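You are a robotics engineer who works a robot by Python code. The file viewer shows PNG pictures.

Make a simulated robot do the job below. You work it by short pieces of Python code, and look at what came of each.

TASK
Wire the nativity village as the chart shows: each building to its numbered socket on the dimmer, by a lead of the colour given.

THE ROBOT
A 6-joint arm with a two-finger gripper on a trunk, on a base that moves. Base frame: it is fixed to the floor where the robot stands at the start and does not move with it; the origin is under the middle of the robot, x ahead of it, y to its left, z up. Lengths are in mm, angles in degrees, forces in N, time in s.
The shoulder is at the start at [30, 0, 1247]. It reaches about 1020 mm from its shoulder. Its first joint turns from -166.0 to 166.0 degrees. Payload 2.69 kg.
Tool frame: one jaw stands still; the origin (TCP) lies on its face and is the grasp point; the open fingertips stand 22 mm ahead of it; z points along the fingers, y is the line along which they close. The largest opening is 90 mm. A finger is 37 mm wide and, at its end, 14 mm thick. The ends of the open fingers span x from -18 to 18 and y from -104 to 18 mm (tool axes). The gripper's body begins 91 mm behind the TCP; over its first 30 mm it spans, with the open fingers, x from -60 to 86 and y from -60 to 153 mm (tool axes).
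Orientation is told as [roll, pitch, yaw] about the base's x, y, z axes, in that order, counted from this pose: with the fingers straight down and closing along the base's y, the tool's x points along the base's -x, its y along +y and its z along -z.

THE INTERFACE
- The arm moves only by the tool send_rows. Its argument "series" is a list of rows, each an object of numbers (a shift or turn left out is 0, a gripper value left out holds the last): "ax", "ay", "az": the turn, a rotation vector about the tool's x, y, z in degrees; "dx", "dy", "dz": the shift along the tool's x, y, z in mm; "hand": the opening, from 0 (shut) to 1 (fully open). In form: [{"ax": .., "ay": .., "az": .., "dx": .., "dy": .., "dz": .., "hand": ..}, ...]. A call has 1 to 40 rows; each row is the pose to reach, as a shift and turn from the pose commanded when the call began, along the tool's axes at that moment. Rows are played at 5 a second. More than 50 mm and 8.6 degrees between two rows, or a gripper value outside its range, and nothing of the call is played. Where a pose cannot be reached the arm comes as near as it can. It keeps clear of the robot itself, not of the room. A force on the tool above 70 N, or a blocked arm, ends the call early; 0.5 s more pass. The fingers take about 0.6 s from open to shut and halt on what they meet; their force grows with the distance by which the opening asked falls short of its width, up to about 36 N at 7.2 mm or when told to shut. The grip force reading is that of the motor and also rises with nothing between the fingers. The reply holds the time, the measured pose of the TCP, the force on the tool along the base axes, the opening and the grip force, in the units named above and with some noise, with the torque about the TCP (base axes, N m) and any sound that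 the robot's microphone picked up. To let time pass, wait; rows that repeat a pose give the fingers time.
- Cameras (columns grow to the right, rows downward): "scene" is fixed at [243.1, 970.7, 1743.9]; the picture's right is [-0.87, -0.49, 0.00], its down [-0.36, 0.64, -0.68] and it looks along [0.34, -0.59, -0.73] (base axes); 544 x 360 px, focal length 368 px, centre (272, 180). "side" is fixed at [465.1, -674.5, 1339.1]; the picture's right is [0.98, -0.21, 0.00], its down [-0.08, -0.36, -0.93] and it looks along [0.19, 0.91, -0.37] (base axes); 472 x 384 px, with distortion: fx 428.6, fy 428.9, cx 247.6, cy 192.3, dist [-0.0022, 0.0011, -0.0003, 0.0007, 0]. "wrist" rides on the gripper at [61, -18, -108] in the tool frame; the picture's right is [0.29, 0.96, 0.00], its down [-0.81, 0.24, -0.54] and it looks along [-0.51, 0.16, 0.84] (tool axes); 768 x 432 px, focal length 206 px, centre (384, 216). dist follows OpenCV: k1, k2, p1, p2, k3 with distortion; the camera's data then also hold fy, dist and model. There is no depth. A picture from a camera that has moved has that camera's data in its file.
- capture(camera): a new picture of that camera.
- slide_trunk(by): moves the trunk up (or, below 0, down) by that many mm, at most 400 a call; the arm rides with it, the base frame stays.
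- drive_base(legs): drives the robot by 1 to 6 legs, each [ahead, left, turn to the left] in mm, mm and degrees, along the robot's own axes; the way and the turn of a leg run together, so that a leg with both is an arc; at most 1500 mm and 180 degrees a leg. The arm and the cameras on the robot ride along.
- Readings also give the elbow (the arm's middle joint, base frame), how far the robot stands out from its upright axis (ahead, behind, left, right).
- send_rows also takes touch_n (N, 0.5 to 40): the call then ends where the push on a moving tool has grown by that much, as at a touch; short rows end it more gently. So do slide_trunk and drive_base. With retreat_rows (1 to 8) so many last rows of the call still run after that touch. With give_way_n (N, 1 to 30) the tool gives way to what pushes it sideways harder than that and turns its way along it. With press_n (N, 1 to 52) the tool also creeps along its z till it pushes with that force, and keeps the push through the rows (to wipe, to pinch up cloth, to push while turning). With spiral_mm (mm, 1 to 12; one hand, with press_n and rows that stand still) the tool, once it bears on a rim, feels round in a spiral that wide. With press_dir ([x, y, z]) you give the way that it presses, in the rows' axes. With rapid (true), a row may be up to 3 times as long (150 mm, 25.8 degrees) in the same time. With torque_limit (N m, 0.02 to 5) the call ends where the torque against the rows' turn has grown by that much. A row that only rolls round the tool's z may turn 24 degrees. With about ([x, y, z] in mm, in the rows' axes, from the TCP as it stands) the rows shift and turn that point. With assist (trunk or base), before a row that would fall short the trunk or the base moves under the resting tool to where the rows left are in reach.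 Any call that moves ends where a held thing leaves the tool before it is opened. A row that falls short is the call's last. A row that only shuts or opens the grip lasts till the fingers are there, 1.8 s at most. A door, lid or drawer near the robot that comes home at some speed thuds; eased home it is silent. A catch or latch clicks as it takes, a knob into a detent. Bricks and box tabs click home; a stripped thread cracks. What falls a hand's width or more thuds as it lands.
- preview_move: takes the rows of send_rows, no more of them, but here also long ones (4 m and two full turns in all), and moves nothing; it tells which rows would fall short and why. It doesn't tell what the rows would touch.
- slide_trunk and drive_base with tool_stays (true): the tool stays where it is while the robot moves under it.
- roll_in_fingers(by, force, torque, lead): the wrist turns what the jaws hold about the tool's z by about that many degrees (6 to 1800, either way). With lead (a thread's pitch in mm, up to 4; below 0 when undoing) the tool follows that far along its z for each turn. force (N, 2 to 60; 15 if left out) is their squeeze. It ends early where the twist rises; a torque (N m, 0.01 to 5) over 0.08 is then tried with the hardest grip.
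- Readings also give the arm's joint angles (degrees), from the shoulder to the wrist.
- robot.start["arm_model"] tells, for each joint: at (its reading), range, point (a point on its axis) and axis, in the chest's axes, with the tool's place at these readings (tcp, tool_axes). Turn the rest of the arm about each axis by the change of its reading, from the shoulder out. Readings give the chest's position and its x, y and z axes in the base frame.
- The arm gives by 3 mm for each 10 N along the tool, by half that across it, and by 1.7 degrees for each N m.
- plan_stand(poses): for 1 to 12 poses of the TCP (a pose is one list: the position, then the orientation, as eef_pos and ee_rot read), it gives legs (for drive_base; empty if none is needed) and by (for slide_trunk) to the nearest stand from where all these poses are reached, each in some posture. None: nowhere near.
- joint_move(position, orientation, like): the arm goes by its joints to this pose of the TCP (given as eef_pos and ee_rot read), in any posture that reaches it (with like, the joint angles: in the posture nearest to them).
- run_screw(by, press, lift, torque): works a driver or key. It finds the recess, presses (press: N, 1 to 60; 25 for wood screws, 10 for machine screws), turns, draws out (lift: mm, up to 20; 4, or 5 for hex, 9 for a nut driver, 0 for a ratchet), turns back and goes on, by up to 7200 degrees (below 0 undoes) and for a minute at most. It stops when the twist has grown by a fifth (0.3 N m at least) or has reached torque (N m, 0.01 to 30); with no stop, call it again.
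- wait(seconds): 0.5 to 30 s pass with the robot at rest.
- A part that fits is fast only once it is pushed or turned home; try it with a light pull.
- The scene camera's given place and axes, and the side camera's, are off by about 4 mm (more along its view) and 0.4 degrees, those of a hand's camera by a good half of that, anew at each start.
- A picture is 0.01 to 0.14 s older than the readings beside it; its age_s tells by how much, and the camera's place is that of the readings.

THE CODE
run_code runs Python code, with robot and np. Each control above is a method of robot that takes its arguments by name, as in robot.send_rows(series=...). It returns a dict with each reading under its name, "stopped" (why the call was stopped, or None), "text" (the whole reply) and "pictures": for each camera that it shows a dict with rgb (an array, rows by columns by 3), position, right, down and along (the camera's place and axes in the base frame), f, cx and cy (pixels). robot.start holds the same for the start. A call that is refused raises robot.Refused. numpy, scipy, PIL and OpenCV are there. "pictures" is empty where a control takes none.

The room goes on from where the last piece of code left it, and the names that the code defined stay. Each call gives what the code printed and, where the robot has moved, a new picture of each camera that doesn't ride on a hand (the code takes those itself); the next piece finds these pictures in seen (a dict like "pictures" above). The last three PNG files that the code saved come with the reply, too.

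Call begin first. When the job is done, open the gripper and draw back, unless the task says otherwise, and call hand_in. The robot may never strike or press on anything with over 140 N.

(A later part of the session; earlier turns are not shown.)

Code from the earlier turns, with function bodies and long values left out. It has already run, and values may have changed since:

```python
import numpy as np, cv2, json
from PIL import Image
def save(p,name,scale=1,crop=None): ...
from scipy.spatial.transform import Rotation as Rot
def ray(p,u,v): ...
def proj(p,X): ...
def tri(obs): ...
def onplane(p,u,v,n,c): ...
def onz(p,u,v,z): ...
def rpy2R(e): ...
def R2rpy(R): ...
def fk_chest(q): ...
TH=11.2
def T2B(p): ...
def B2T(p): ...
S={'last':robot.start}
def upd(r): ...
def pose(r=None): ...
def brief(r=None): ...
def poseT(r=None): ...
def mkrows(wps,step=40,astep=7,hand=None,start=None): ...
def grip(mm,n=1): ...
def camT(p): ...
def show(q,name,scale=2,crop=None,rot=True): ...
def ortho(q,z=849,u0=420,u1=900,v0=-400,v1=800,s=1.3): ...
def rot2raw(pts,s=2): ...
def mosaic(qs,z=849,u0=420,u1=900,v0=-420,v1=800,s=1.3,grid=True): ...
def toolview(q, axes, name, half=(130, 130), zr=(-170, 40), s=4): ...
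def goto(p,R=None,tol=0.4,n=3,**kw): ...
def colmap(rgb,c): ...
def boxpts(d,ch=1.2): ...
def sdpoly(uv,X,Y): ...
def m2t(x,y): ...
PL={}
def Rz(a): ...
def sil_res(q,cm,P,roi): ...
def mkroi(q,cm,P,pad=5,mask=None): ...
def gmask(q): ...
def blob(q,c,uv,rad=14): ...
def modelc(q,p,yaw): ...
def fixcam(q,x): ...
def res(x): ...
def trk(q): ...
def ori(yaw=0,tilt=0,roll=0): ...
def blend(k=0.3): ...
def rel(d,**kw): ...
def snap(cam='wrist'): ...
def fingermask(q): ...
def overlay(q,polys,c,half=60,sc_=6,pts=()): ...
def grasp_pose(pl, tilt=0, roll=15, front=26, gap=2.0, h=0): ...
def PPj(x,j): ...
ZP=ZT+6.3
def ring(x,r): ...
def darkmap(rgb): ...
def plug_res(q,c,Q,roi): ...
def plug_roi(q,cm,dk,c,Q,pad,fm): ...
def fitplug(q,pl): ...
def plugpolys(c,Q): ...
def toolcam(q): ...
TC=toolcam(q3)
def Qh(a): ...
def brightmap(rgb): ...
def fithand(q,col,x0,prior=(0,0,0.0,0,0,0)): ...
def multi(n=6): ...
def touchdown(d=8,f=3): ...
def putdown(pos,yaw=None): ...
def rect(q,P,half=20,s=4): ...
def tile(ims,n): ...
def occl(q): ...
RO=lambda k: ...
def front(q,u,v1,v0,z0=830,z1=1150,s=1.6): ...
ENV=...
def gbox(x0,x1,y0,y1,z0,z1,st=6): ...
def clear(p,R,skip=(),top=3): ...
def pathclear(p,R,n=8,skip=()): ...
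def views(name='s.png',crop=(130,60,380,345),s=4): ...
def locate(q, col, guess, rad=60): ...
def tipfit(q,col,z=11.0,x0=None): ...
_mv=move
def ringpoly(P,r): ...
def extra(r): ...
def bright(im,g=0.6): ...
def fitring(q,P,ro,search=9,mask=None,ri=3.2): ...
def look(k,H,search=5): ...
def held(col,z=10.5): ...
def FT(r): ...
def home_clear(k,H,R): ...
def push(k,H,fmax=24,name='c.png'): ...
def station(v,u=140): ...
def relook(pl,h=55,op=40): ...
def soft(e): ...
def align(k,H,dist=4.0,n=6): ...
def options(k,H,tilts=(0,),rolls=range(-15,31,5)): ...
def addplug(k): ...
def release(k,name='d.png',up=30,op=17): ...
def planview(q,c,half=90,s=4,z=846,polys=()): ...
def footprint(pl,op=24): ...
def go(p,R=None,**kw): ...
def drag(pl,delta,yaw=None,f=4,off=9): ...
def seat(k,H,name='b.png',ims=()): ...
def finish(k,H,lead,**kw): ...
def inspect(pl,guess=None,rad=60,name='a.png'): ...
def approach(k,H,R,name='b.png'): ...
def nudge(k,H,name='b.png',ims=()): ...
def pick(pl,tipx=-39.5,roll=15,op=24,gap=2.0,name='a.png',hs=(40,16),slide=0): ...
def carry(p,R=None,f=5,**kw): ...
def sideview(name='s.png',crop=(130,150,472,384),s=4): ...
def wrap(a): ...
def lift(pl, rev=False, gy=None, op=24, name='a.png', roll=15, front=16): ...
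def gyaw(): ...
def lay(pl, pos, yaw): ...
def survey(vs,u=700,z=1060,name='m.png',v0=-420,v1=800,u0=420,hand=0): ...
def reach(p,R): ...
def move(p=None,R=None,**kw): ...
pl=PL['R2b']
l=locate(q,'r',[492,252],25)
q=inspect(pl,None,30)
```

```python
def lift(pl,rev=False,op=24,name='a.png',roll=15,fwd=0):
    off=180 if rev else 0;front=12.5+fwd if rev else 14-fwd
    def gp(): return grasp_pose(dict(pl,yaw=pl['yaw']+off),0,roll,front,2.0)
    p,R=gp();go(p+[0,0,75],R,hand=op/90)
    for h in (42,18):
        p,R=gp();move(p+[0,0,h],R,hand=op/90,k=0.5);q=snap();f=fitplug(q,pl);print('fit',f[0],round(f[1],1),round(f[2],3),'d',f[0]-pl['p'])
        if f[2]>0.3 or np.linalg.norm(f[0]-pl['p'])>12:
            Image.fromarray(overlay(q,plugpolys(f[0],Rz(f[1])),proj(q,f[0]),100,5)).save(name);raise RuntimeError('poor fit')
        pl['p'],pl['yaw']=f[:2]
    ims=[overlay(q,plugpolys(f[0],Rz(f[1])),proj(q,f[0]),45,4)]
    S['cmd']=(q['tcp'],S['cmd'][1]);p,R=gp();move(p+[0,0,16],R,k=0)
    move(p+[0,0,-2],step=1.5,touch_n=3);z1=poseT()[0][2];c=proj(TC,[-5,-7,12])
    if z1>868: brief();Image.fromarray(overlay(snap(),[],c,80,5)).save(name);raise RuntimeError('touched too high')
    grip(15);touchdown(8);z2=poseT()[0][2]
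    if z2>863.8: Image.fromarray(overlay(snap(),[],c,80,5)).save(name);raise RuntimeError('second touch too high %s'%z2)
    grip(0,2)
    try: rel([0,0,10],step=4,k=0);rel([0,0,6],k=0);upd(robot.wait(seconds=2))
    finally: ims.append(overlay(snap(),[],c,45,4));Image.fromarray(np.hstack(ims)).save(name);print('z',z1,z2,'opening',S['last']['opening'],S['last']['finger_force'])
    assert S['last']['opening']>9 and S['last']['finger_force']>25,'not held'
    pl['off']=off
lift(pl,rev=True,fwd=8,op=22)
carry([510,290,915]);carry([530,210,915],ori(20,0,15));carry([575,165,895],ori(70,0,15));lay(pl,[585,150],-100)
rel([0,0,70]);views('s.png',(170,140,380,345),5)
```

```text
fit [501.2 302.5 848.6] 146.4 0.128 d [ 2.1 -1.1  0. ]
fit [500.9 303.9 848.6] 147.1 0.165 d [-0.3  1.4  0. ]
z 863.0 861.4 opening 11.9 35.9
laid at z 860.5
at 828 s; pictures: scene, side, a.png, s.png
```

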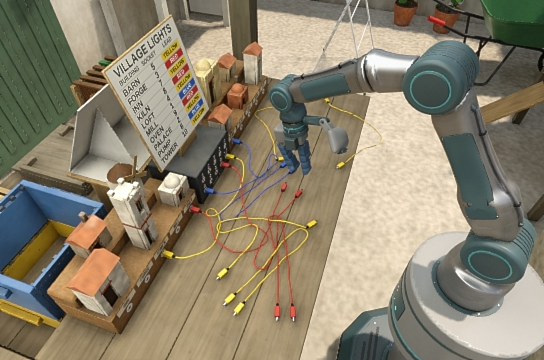

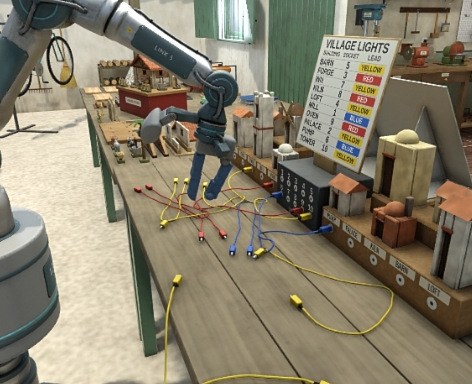

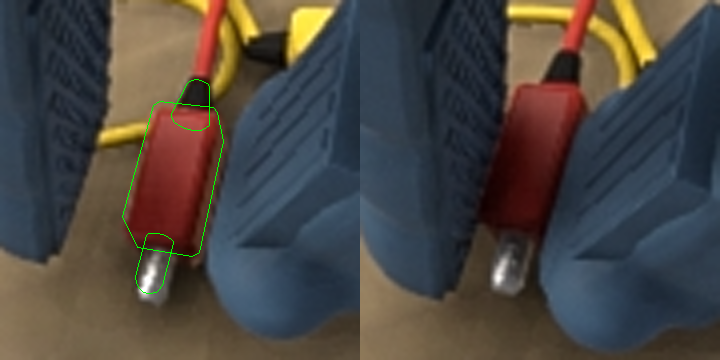

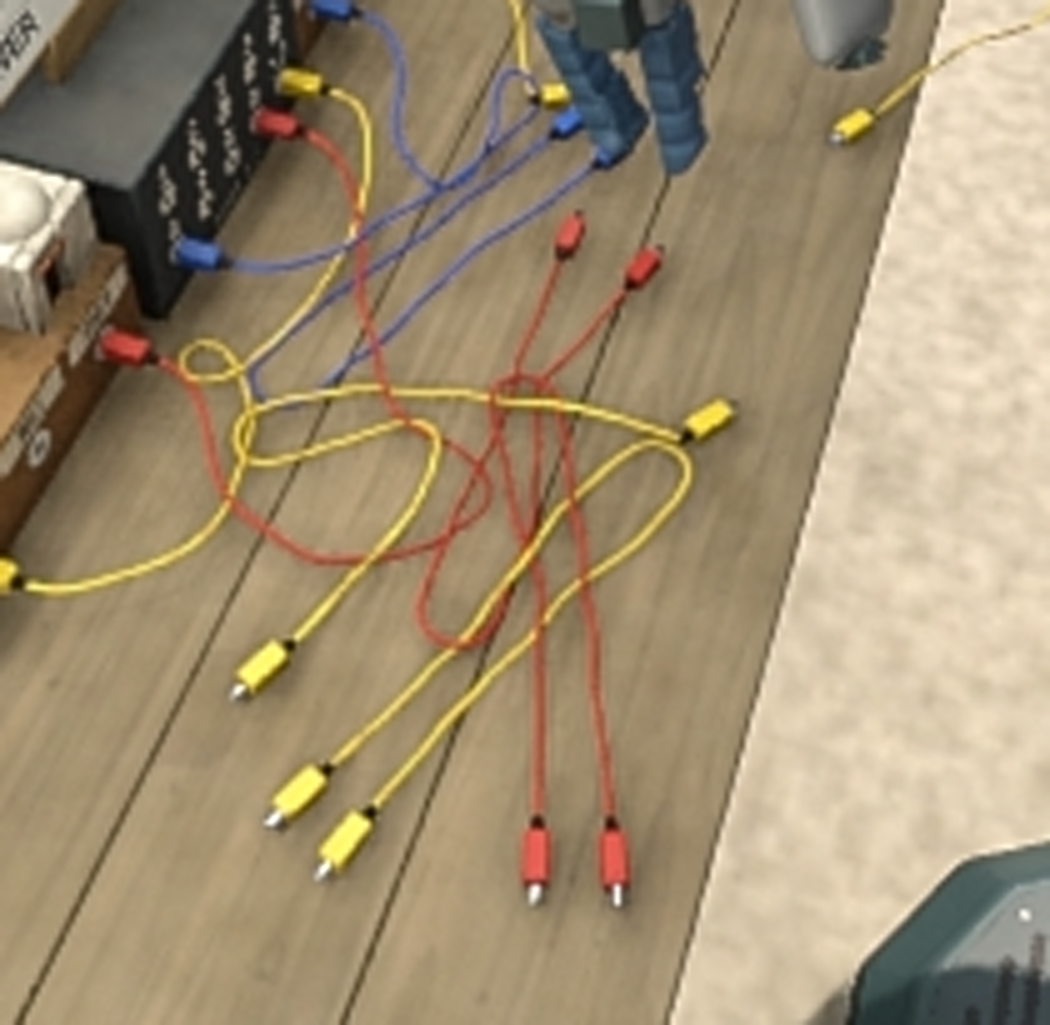

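```python
import inspect as _i
brief()
survey([(600,150),(600,350),(600,550)],z=1060,v0=-100,v1=760)
views('s.png')
```

```text
t 828.0 T [578.7 152.2 971.5] rpyT [15.  -0.4 80.1] F [ 0.4  0.3 -0.5] open 19.7 0.0 q [ 19.4  30.7   0.   92.5  -2.2  71.4 -98.3] stop None
at 834 s; pictures: scene, side, m.png, s.png
```

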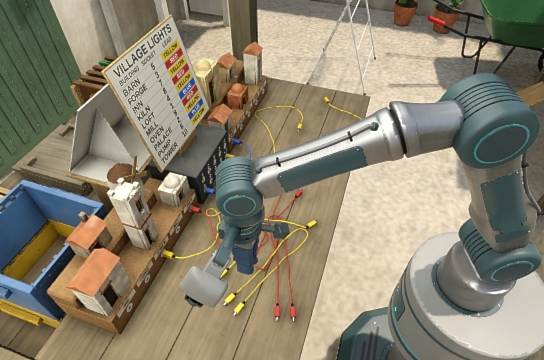

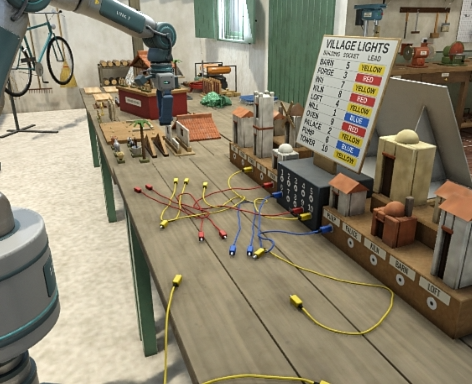

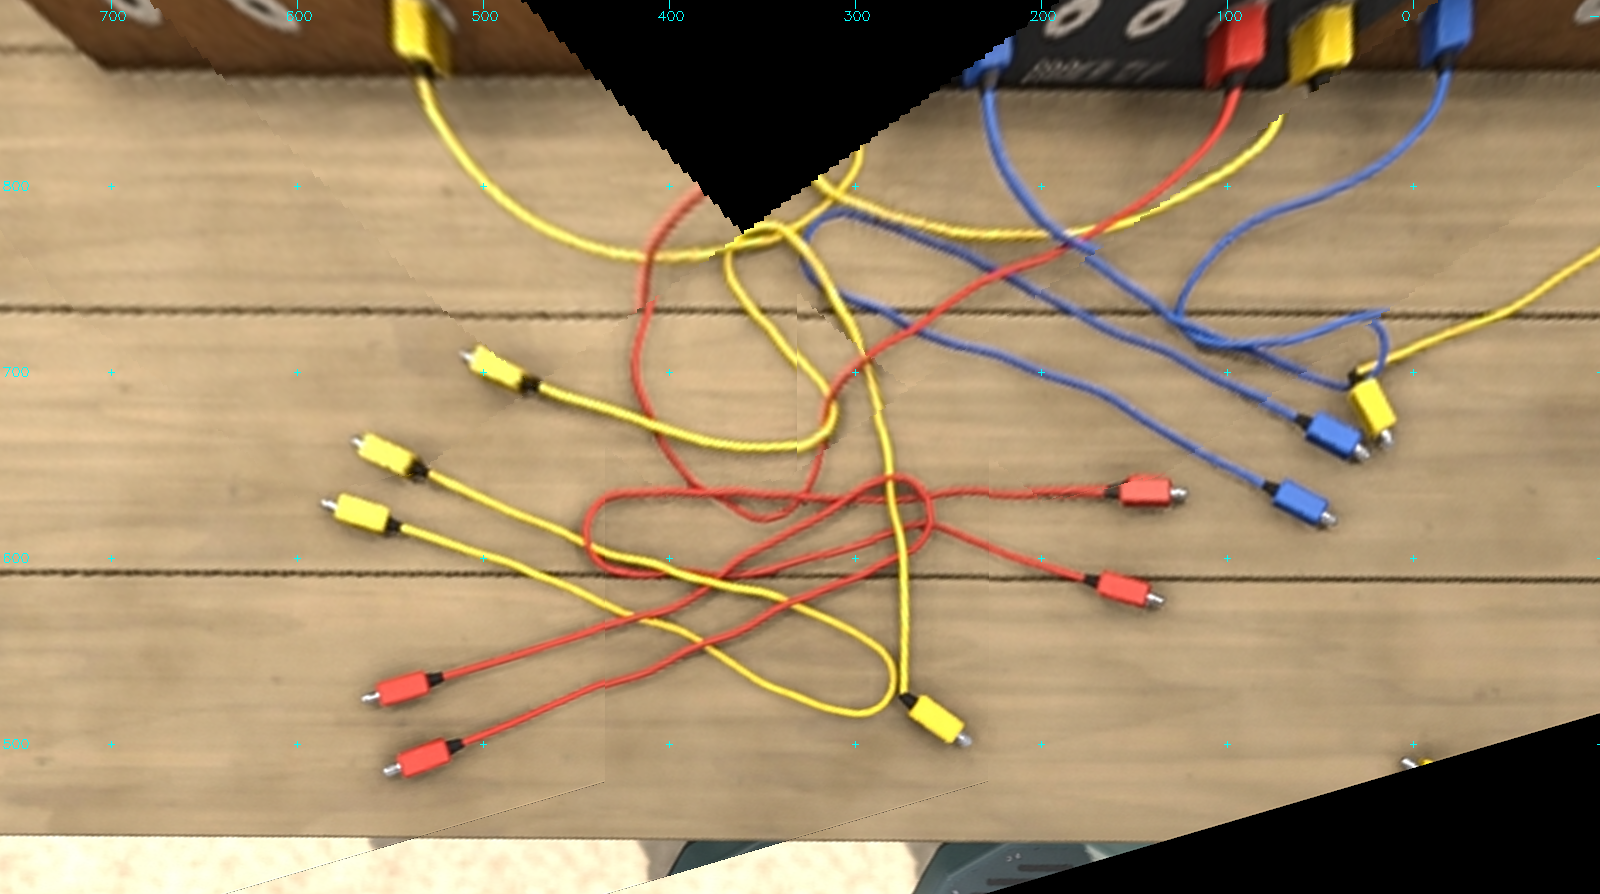

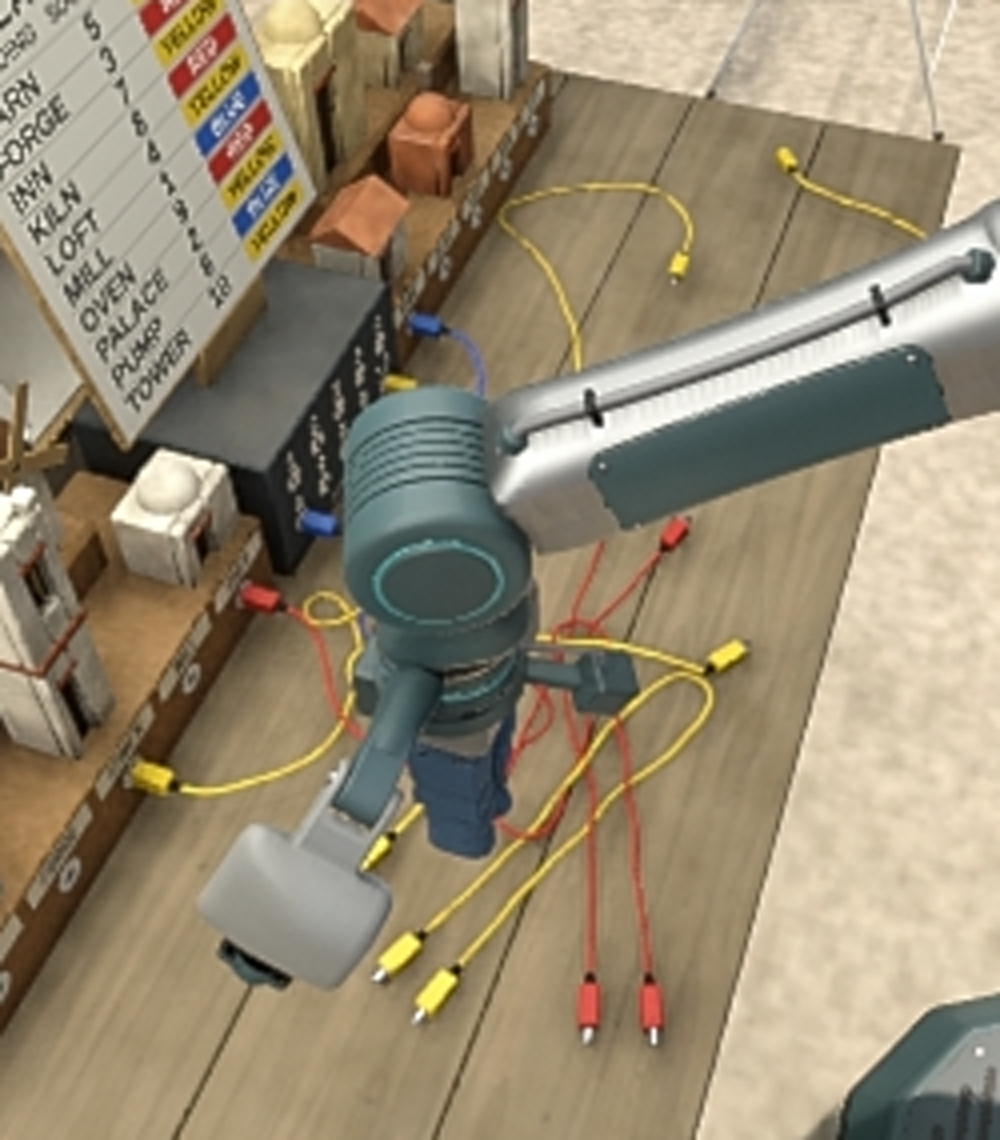

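```python
pl=PL['Y2b'];inspect(pl,[623,567],25)
drag(pl,[-68,25])
survey([(600,500)],z=1040,v0=200,v1=800)
```

```text
seen [(array([623.3, 564.4, 848.6]), 74, np.float64(0.2))]
clear [(152.1, 'mov', 'plugTOWER'), (156.4, 'wrist', 'TOWER')]
touch z 875.6
t 845.2 T [554.8 588.1 874.4] rpyT [  0.2  -0.1 -16. ] F [1.8 0.4 4.9] open 8.0 0.1 q [-28.9  32.2   0.  106.5   0.1  41.   45.3] stop None
at 848 s; pictures: scene, side, a.png, m.png
```

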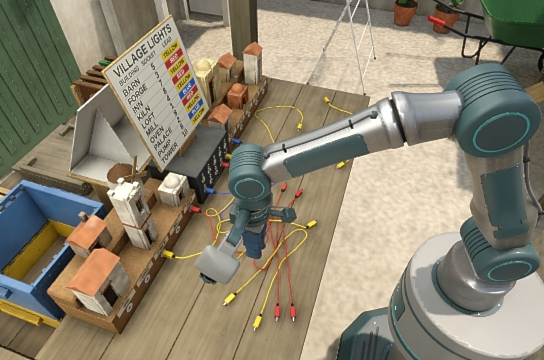

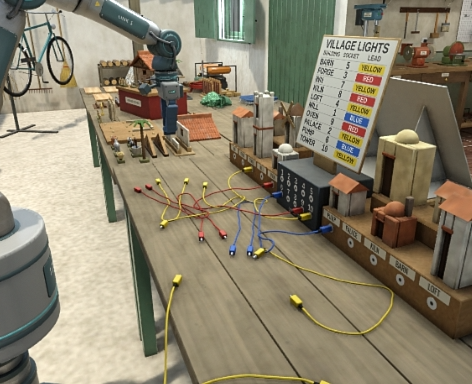

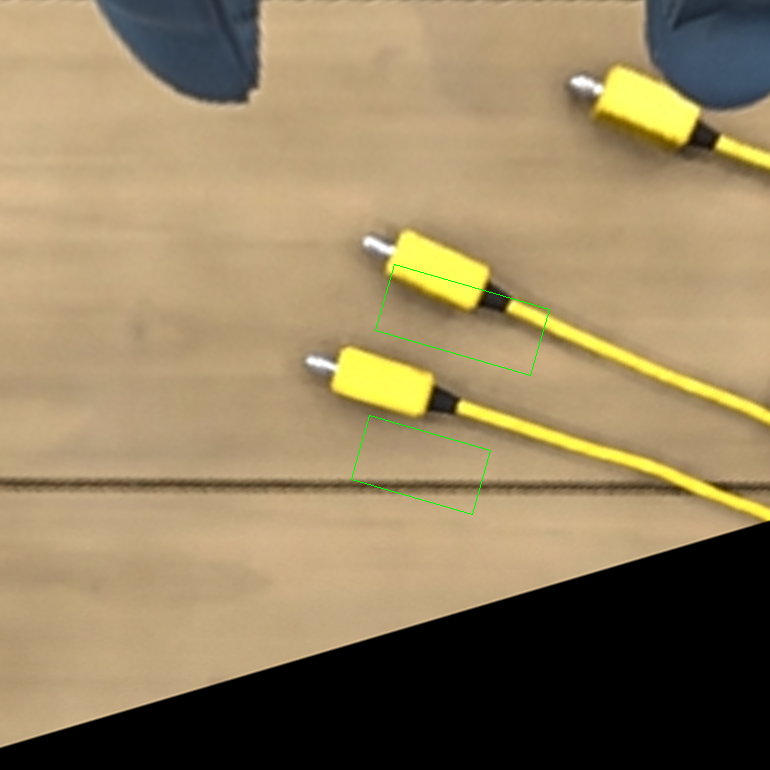

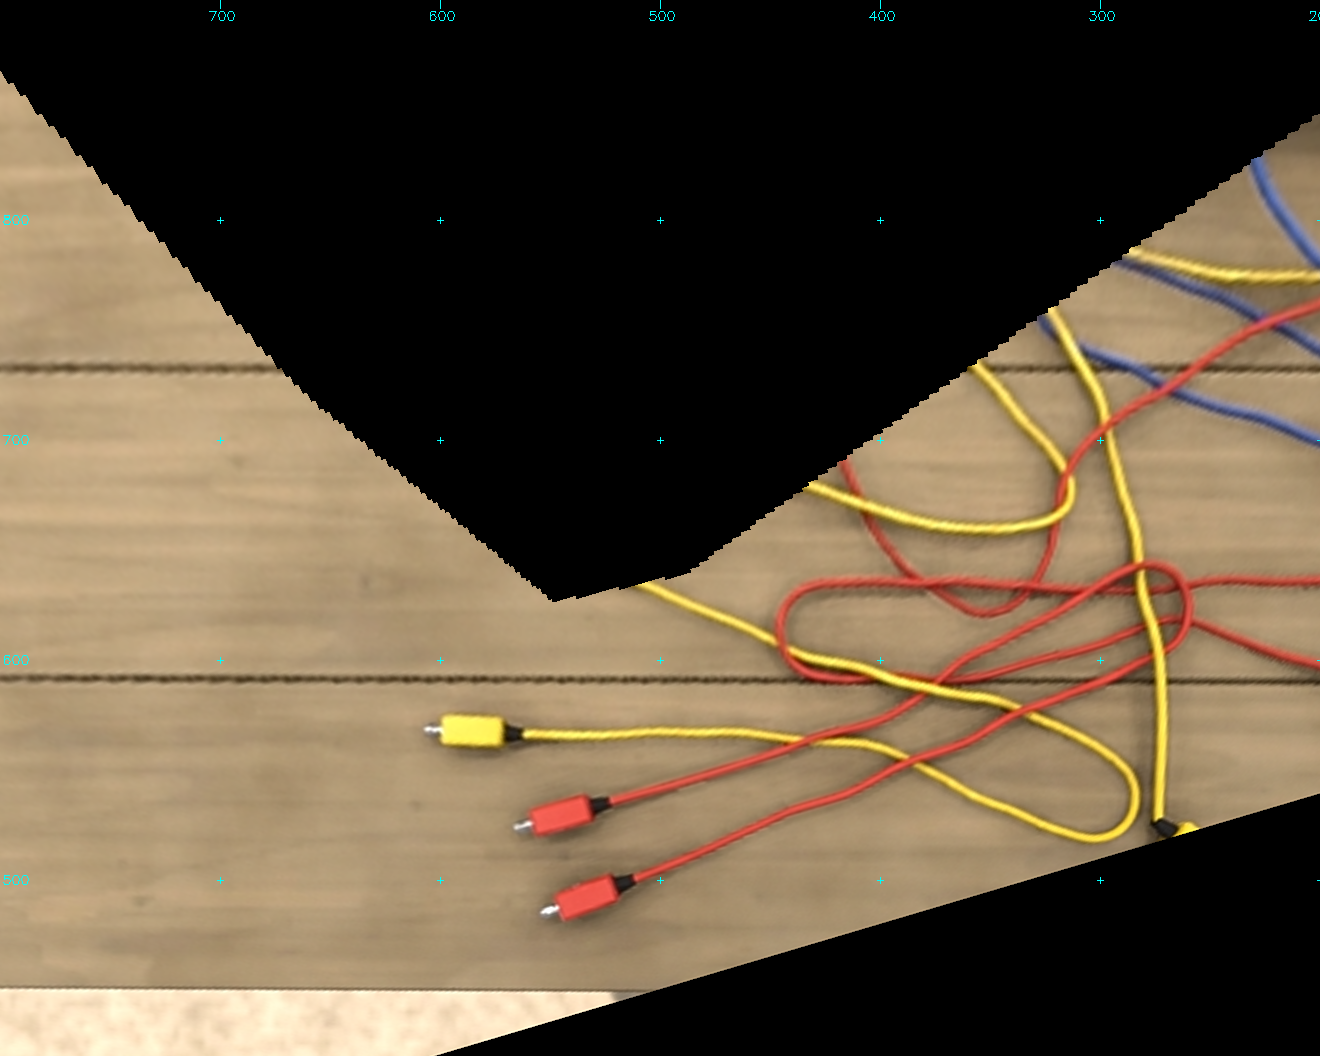

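```python
PL['Y2b']['p']=np.array([568,585,ZP]);PL['Y2b']['yaw']=90
pl=PL['R3a'];pl['p']=np.array([530,545,ZP]);pl['yaw']=105
lift(pl,op=21)
lay(pl,[606,548],84)
survey([(640,500)],z=1040,v0=200,v1=800)
```

```text
fit [532.2 541.6 848.6] 104.2 0.148 d [ 2.2 -3.4  0. ]
fit [531.8 541.4 848.6] 104.2 0.165 d [-0.4 -0.2  0. ]
z 862.8 860.8 opening 11.6 36.2
laid at z 861.8
at 875 s; pictures: scene, side, a.png, m.png
```

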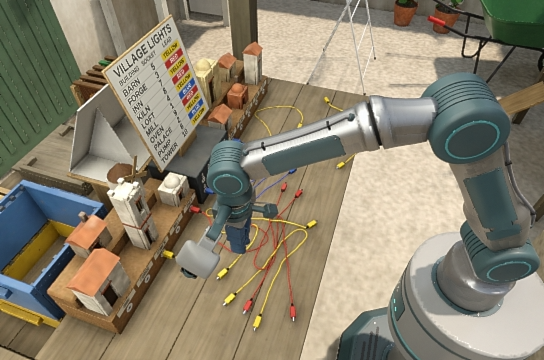

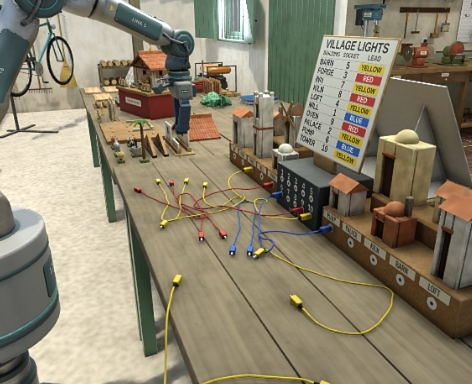

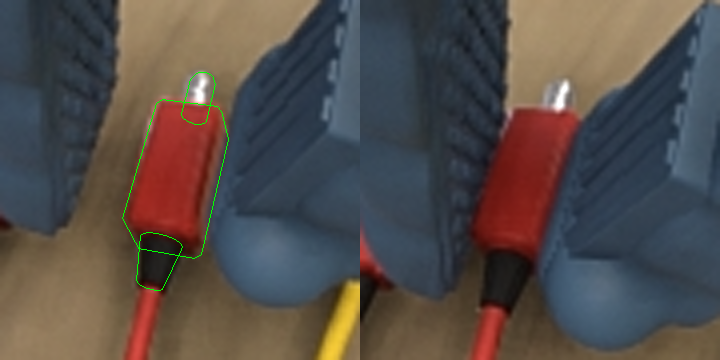

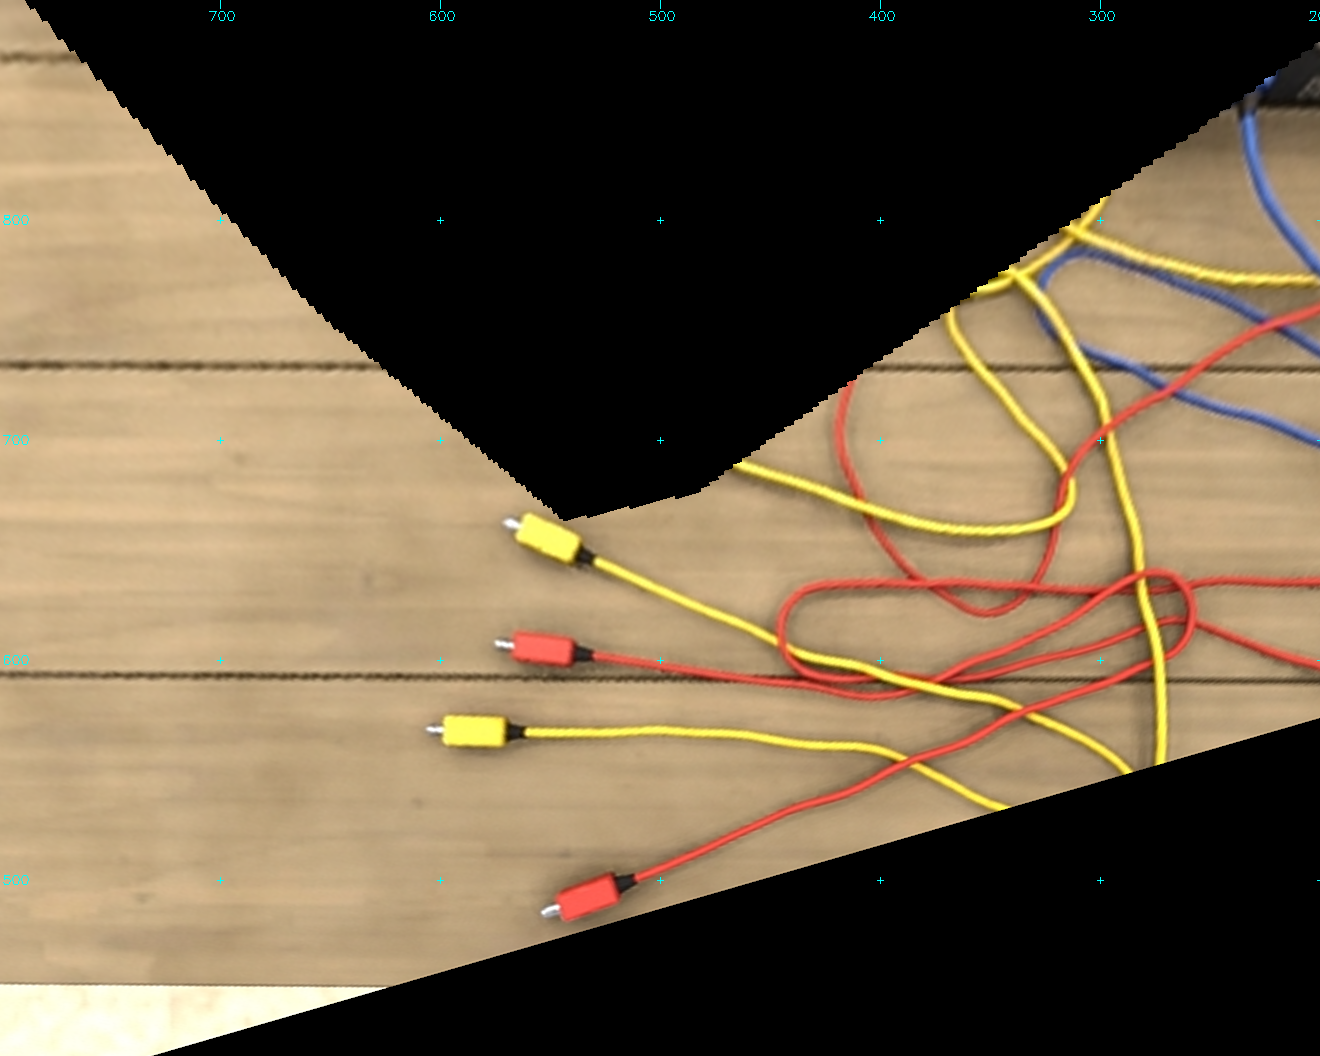

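```python
PL['R3a']['p']=np.array([605,553,ZP])
go([620,720,1040],ori(0,0,0),hand=0);q=snap();show(q,'b.png',1.5)
pl=PL['Y2b'];lift(pl,op=22)
carry([570,780,885],ori(90,0,15));brief();views('s.png',(150,170,380,360),4)
```

```text
fit [568.7 580.7 848.6] 89.2 0.156 d [ 0.7 -4.3  0. ]
fit [569.1 581.5 848.6] 88.9 0.164 d [0.4 0.8 0. ]
z 862.9 862.4 opening 12.2 35.2
Traceback (most recent call last):
  File "code86", line 4, in <module>
    carry([570,780,885],ori(90,0,15));brief();views('s.png',(150,170,380,360),4)
    ~~~~~^^^^^^^^^^^^^^^^^^^^^^^^^^^^
  File "code70", line 3, in carry
    r=move(p,R,touch_n=f,step=kw.pop('step',20),astep=6,**kw)
  File "code76", line 12, in move
    if r['stopped'] and 'as much as was asked' not in r['stopped']: raise RuntimeError(r['stopped'])
                                                                    ^^^^^^^^^^^^^^^^^^^^^^^^^^^^^^^^
RuntimeError: stopped in row 7: the held thing left the tool; the commanded pose is now the measured one
at 897 s; pictures: scene, side, b.png, a.png
```

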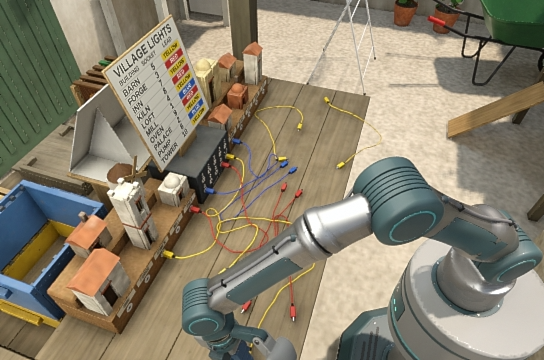

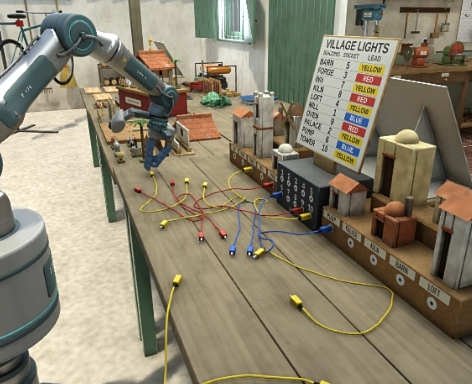

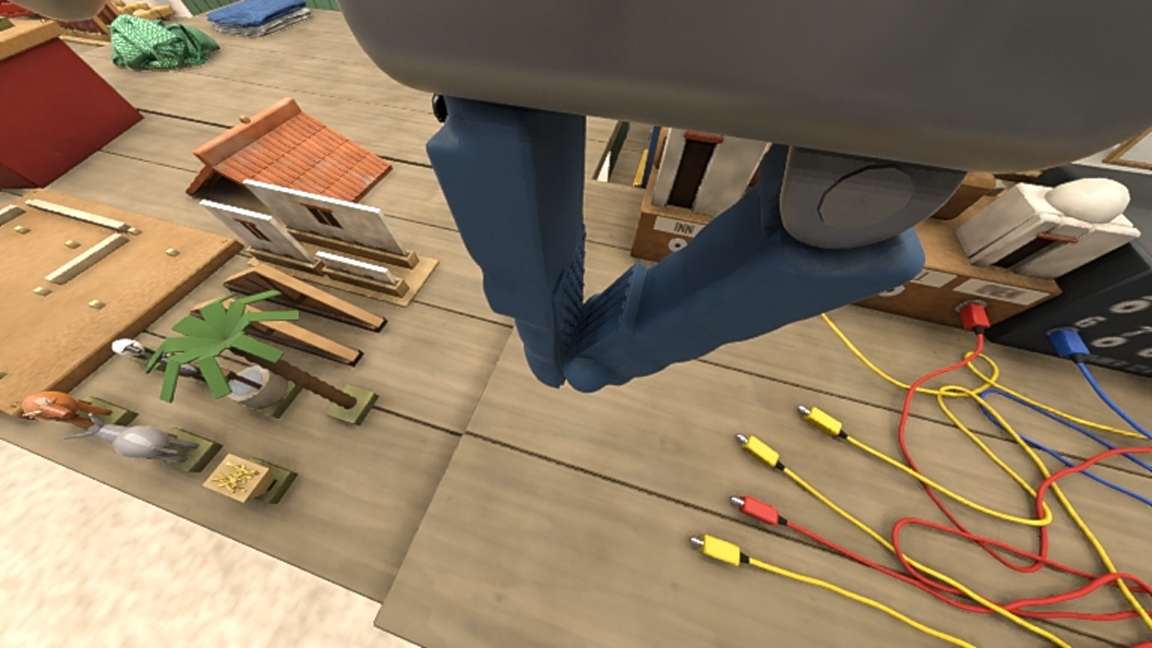

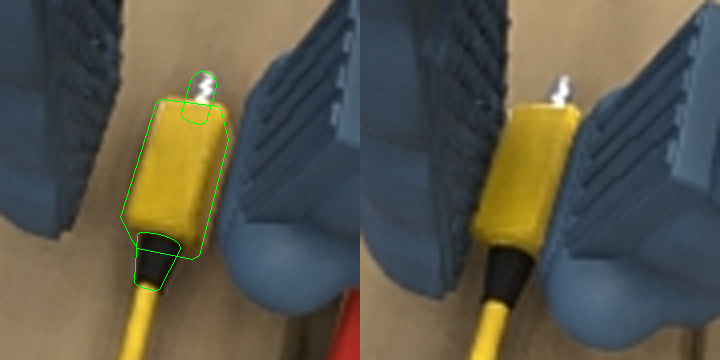

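```python
brief()
qq=q
for n,(x,y) in dict(palmbase=(350,405),manger=(270,485),edge1=(375,625),edge2=(510,330),ramp=(360,355),ramp2=(385,325),wall=(420,290)).items():
    X=768-x/1.5;Y=432-y/1.5
    print(n,onz(qq,X,Y,842.3))
S['cmd']=poseT()
rel([0,-20,60],hand=0.3)
move([620,620,1000],ori(0,0,0),hand=0);q=snap()
Image.fromarray(mosaic([q],z=846,u0=420,v0=250,v1=950,s=2)).save('m.png');show(q,'b.png',1.5)
```

```text
t 897.4 T [566.  682.8 879.8] rpyT [15.  -0.2 89.4] F [-0.6 -0.1  0.7] open 0.0 28.0 q [-33.1  45.1   0.   81.9   9.2  65.6 -60.8] stop stopped in row 7: the held thing left the tool; the commanded pose is now the measured one
palmbase [584.3 944.8 842.3]
manger [503.4 965.9 842.3]
edge1 [450.4 822.  842.3]
edge2 [711.9 824.7 842.3]
ramp [634.8 970.2 842.3]
ramp2 [676.3 966.8 842.3]
wall [733.5 955.3 842.3]
at 901 s; pictures: scene, side, m.png, b.png
```

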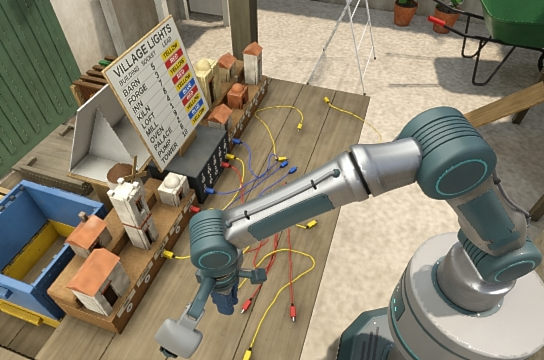

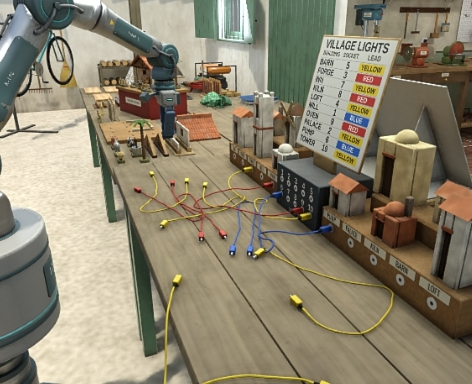

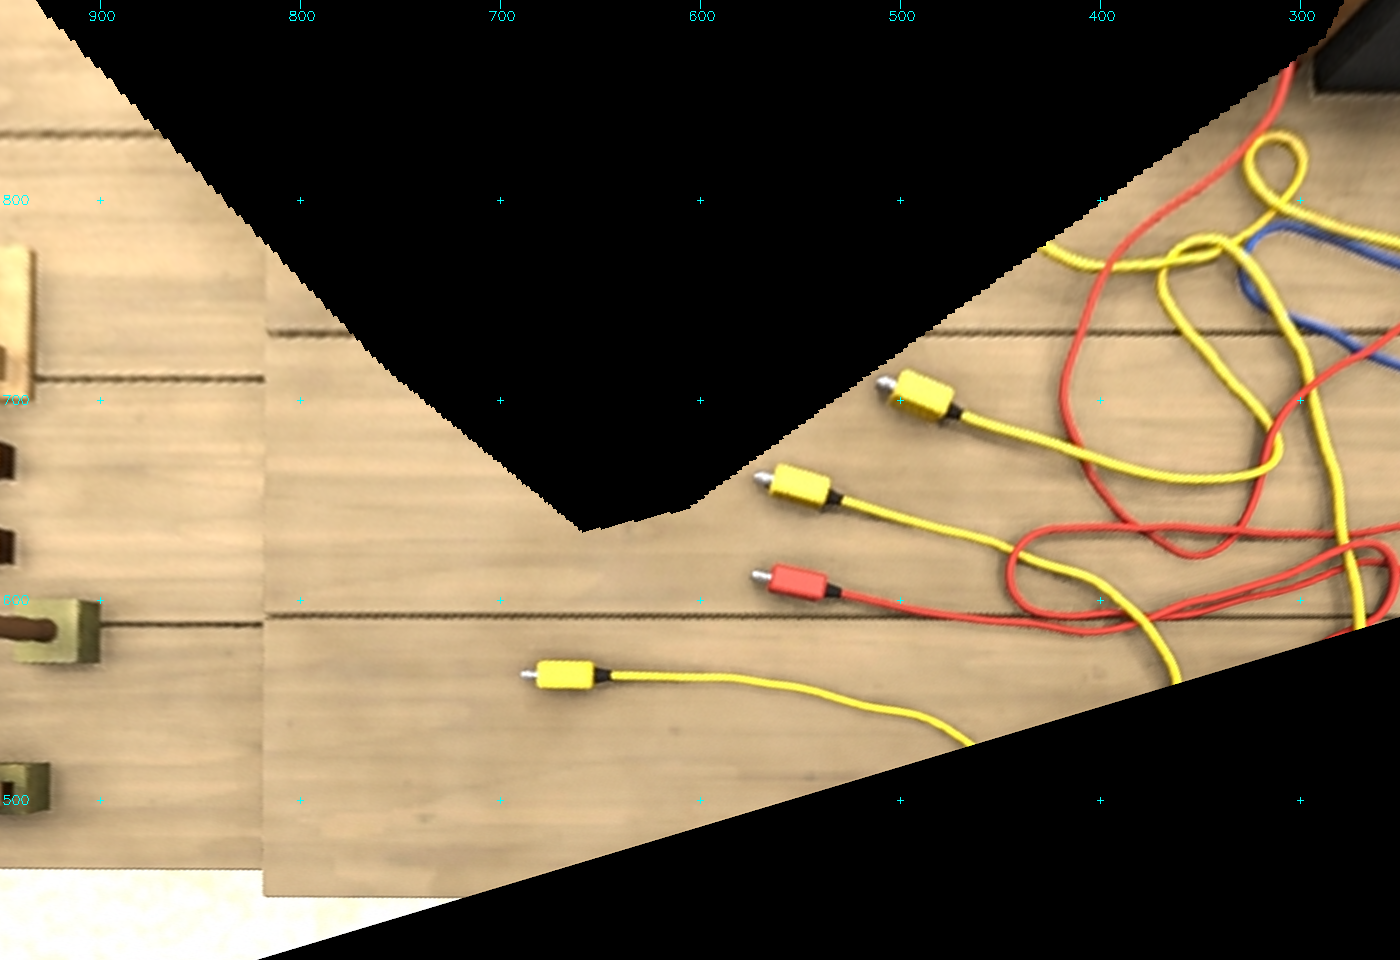

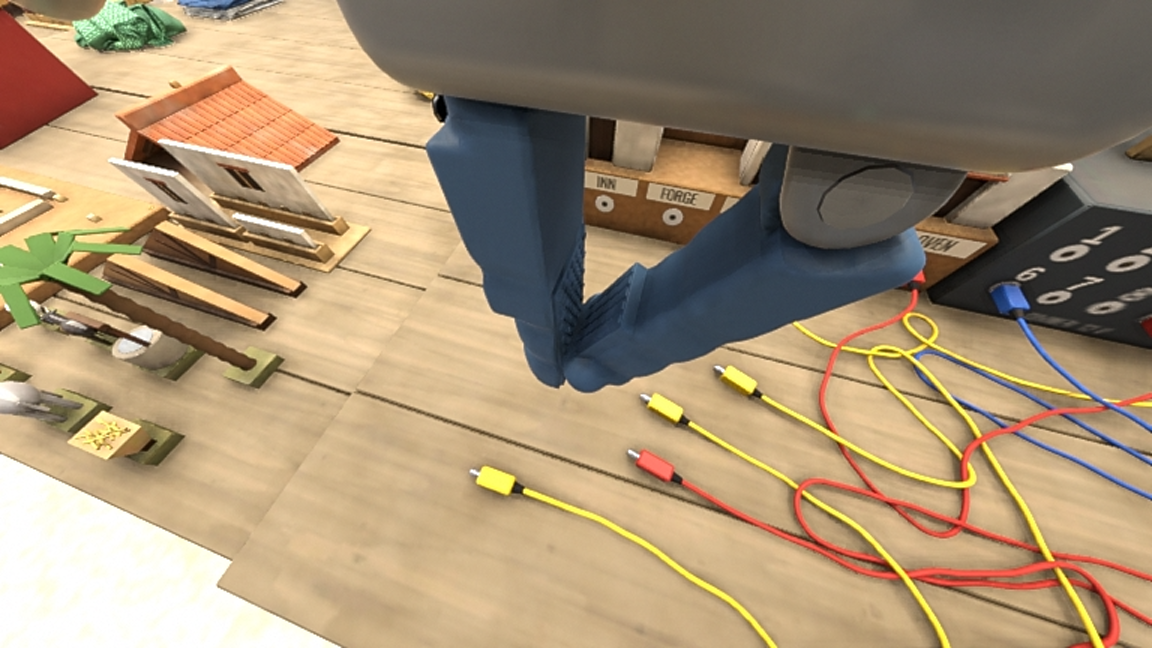

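```python
print(ENV)
ENV['figs']=[440,900,845,1300,842,1060]
survey([(560,450)],z=1040,v0=200,v1=800)
```

```text
{'platL': (869, 1030, 295, 706, 842, 917), 'platR': (868.3, 1030, -348, 63, 842, 917), 'dimmer': (857.7, 985, 68, 290, 842, 966), 'INN': (880, 950, 608, 712, 917, 1050), 'TOWER': (881, 940, 472, 527, 917, 1135), 'OVEN': (882, 945, 304, 378, 917, 979), 'OVENd': (893, 935, 318, 364, 917, 1005), 'PUMP': (880, 950, -20, 58, 917, 974), 'PUMPr': (895, 935, -20, 58, 917, 1000), 'KILN': (882, 945, -179, -105, 917, 981), 'KILNd': (893, 945, -165, -115, 917, 1010), 'LOFT': (880, 950, -340, -272, 917, 1070), 'backL': (930, 1030, 295, 706, 917, 1150), 'backR': (945, 1030, -348, 63, 917, 1130), 'chart': (940, 1020, 20, 330, 1003, 1100), 'chart2': (963, 1020, 20, 330, 1100, 1310), 'post': (928, 960, 135, 225, 966, 1010), 'plugTOWER': (np.float64(840.3), np.float64(869.3), np.float64(493.6), np.float64(506.6), np.float64(869.8), np.float64(882.8)), 'plug10': (np.float64(828.7), np.float64(857.7), np.float64(92.80000000000001), np.float64(105.80000000000001), np.float64(871.0), np.float64(884.0)), 'plug9': (np.float64(828.7), np.float64(857.7), np.float64(132.8), np.float64(145.8), np.float64(871.0), np.float64(884.0)), 'plugOVEN': (np.float64(839.0999999999999), np.float64(868.0999999999999), np.float64(333.6), np.float64(346.6), np.float64(871.0), np.float64(884.0)), 'plugPUMP': (np.float64(836.7111269776547), np.float64(865.7111269776547), np.float64(11.8), np.float64(24.8), np.float64(873.4856938858726), np.float64(886.4856938858726)), 'plug6': (np.float64(826.5), np.float64(855.5), np.float64(253.45000000000005), np.float64(266.45000000000005), np.float64(873.9250000000001), np.float64(886.9250000000001))}
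at 903 s; pictures: scene, side, m.png
```

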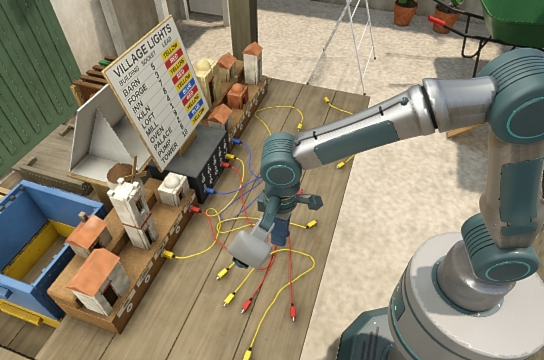

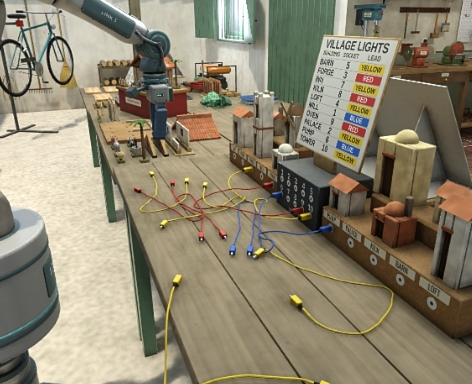

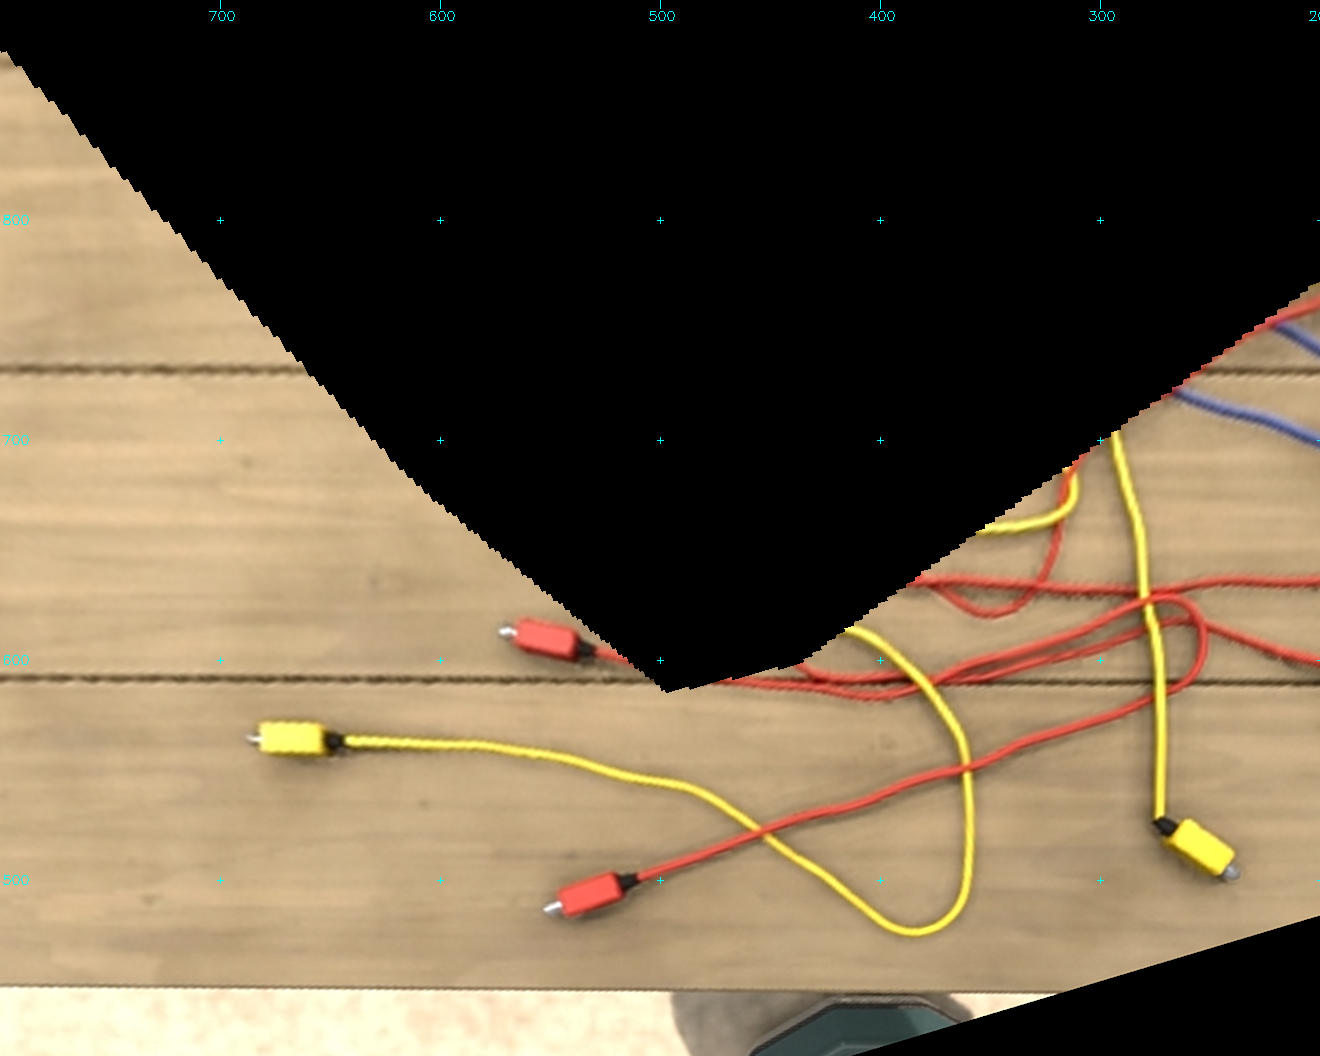

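```python
def touchdown(d=8,f=3):
    r=move(S['cmd'][0]-[0,0,d],step=1,touch_n=f);z=poseT()[0][2]
    r2=upd(robot.wait(seconds=0.5));Fz=FT(r2)[2];print('touchdown',z,round(Fz,1))
    for i in range(3):
        if Fz>3.0: break
        r=rel([0,0,-0.8],k=0,rep=2,margin=None);Fz=FT(r)[2];print(' more',poseT()[0][2],round(Fz,1))
    return r
pl=PL['Y2b'];pl['p']=np.array([564,667,ZP]);pl['yaw']=89
lift(pl,op=22)
carry([580,690,930],ori(88,0,15));carry([600,690,1010]);carry([715,690,1010],ori(75,0,15));brief();views('s.png',(130,170,360,360),4)
```

```text
fit [563.3 664.9 848.6] 89.6 0.155 d [-0.7 -2.1  0. ]
fit [564.1 664.2 848.6] 89.4 0.167 d [ 0.7 -0.8  0. ]
touchdown 861.9 2.4
 more 861.9 1.9
 more 861.8 3.4
z 863.1 861.8 opening 11.8 35.6
Traceback (most recent call last):
  File "code89", line 10, in <module>
    carry([580,690,930],ori(88,0,15));carry([600,690,1010]);carry([715,690,1010],ori(75,0,15));brief();views('s.png',(130,170,360,360),4)
                                                            ~~~~~^^^^^^^^^^^^^^^^^^^^^^^^^^^^^
  File "code70", line 3, in carry
    r=move(p,R,touch_n=f,step=kw.pop('step',20),astep=6,**kw)
  File "code76", line 10, in move
    if 'every row is in reach' not in t: raise RuntimeError('reach: '+t)
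                                         ^^^^^^^^^^^^^^^^^^^^^^^^^^^^^^^
RuntimeError: reach: would fall short: row 3 (row 3: the arm is stretched; short by 3.0 mm and 0.0 degrees; the last pose is in reach with the trunk moved by 50.0 mm; with assist the robot looks for a place from which the rows are in reach)
at 926 s; pictures: scene, side, a.png
```

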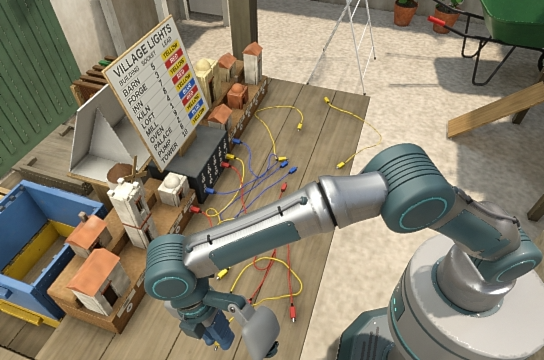

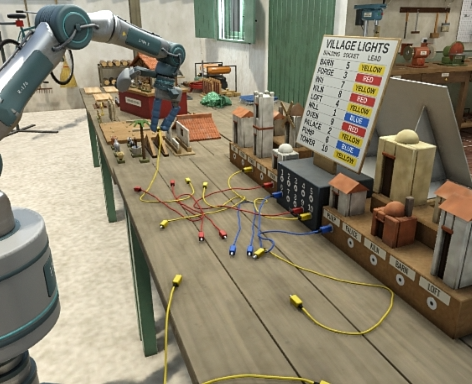

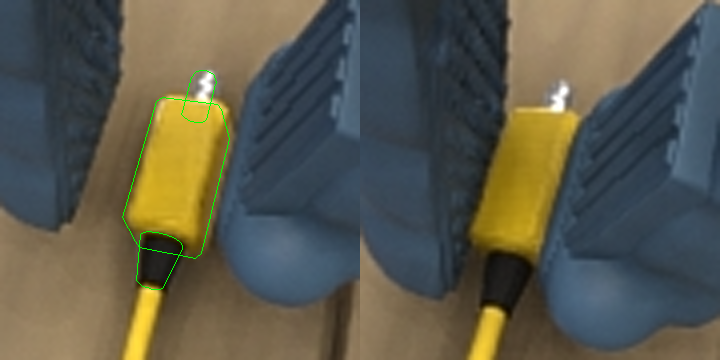

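```python
def restation(v,u=140):
    b=B2T([*S['last']['robot x, y, heading'][:2],0]);h=S['last']['robot x, y, heading'][2]-TH
    d=Rz(-h)@(np.array([u,v,0])-b);r=upd(robot.drive_base(legs=[[float(d[0]),float(d[1]),0.]],tool_stays=True));S['cmd']=poseT()
    print('base',B2T([*r['robot x, y, heading'][:2],0]),r['robot x, y, heading'][2],r['stopped']);brief()
restation(400,140)
carry([715,690,1010],ori(75,0,15));brief();views('s.png',(130,170,360,360),4);sideview()
```

```text
base [145.  404.5   0. ] 11.9 None
t 929.2 T [ 598.6  691.  1009.5] rpyT [14.7  0.  88.2] F [0.8 0.5 0. ] open 11.8 35.4 q [-30.3  26.1   0.   93.7   8.2  72.6 -60.8] stop None
t 934.3 T [ 715.5  688.9 1009.5] rpyT [14.9  0.3 75.2] F [0.2 0.2 0.4] open 11.8 35.7 q [-24.2  39.7   0.   70.4   9.3  81.5 -53. ] stop None
at 934 s; pictures: scene, side, s.png
```

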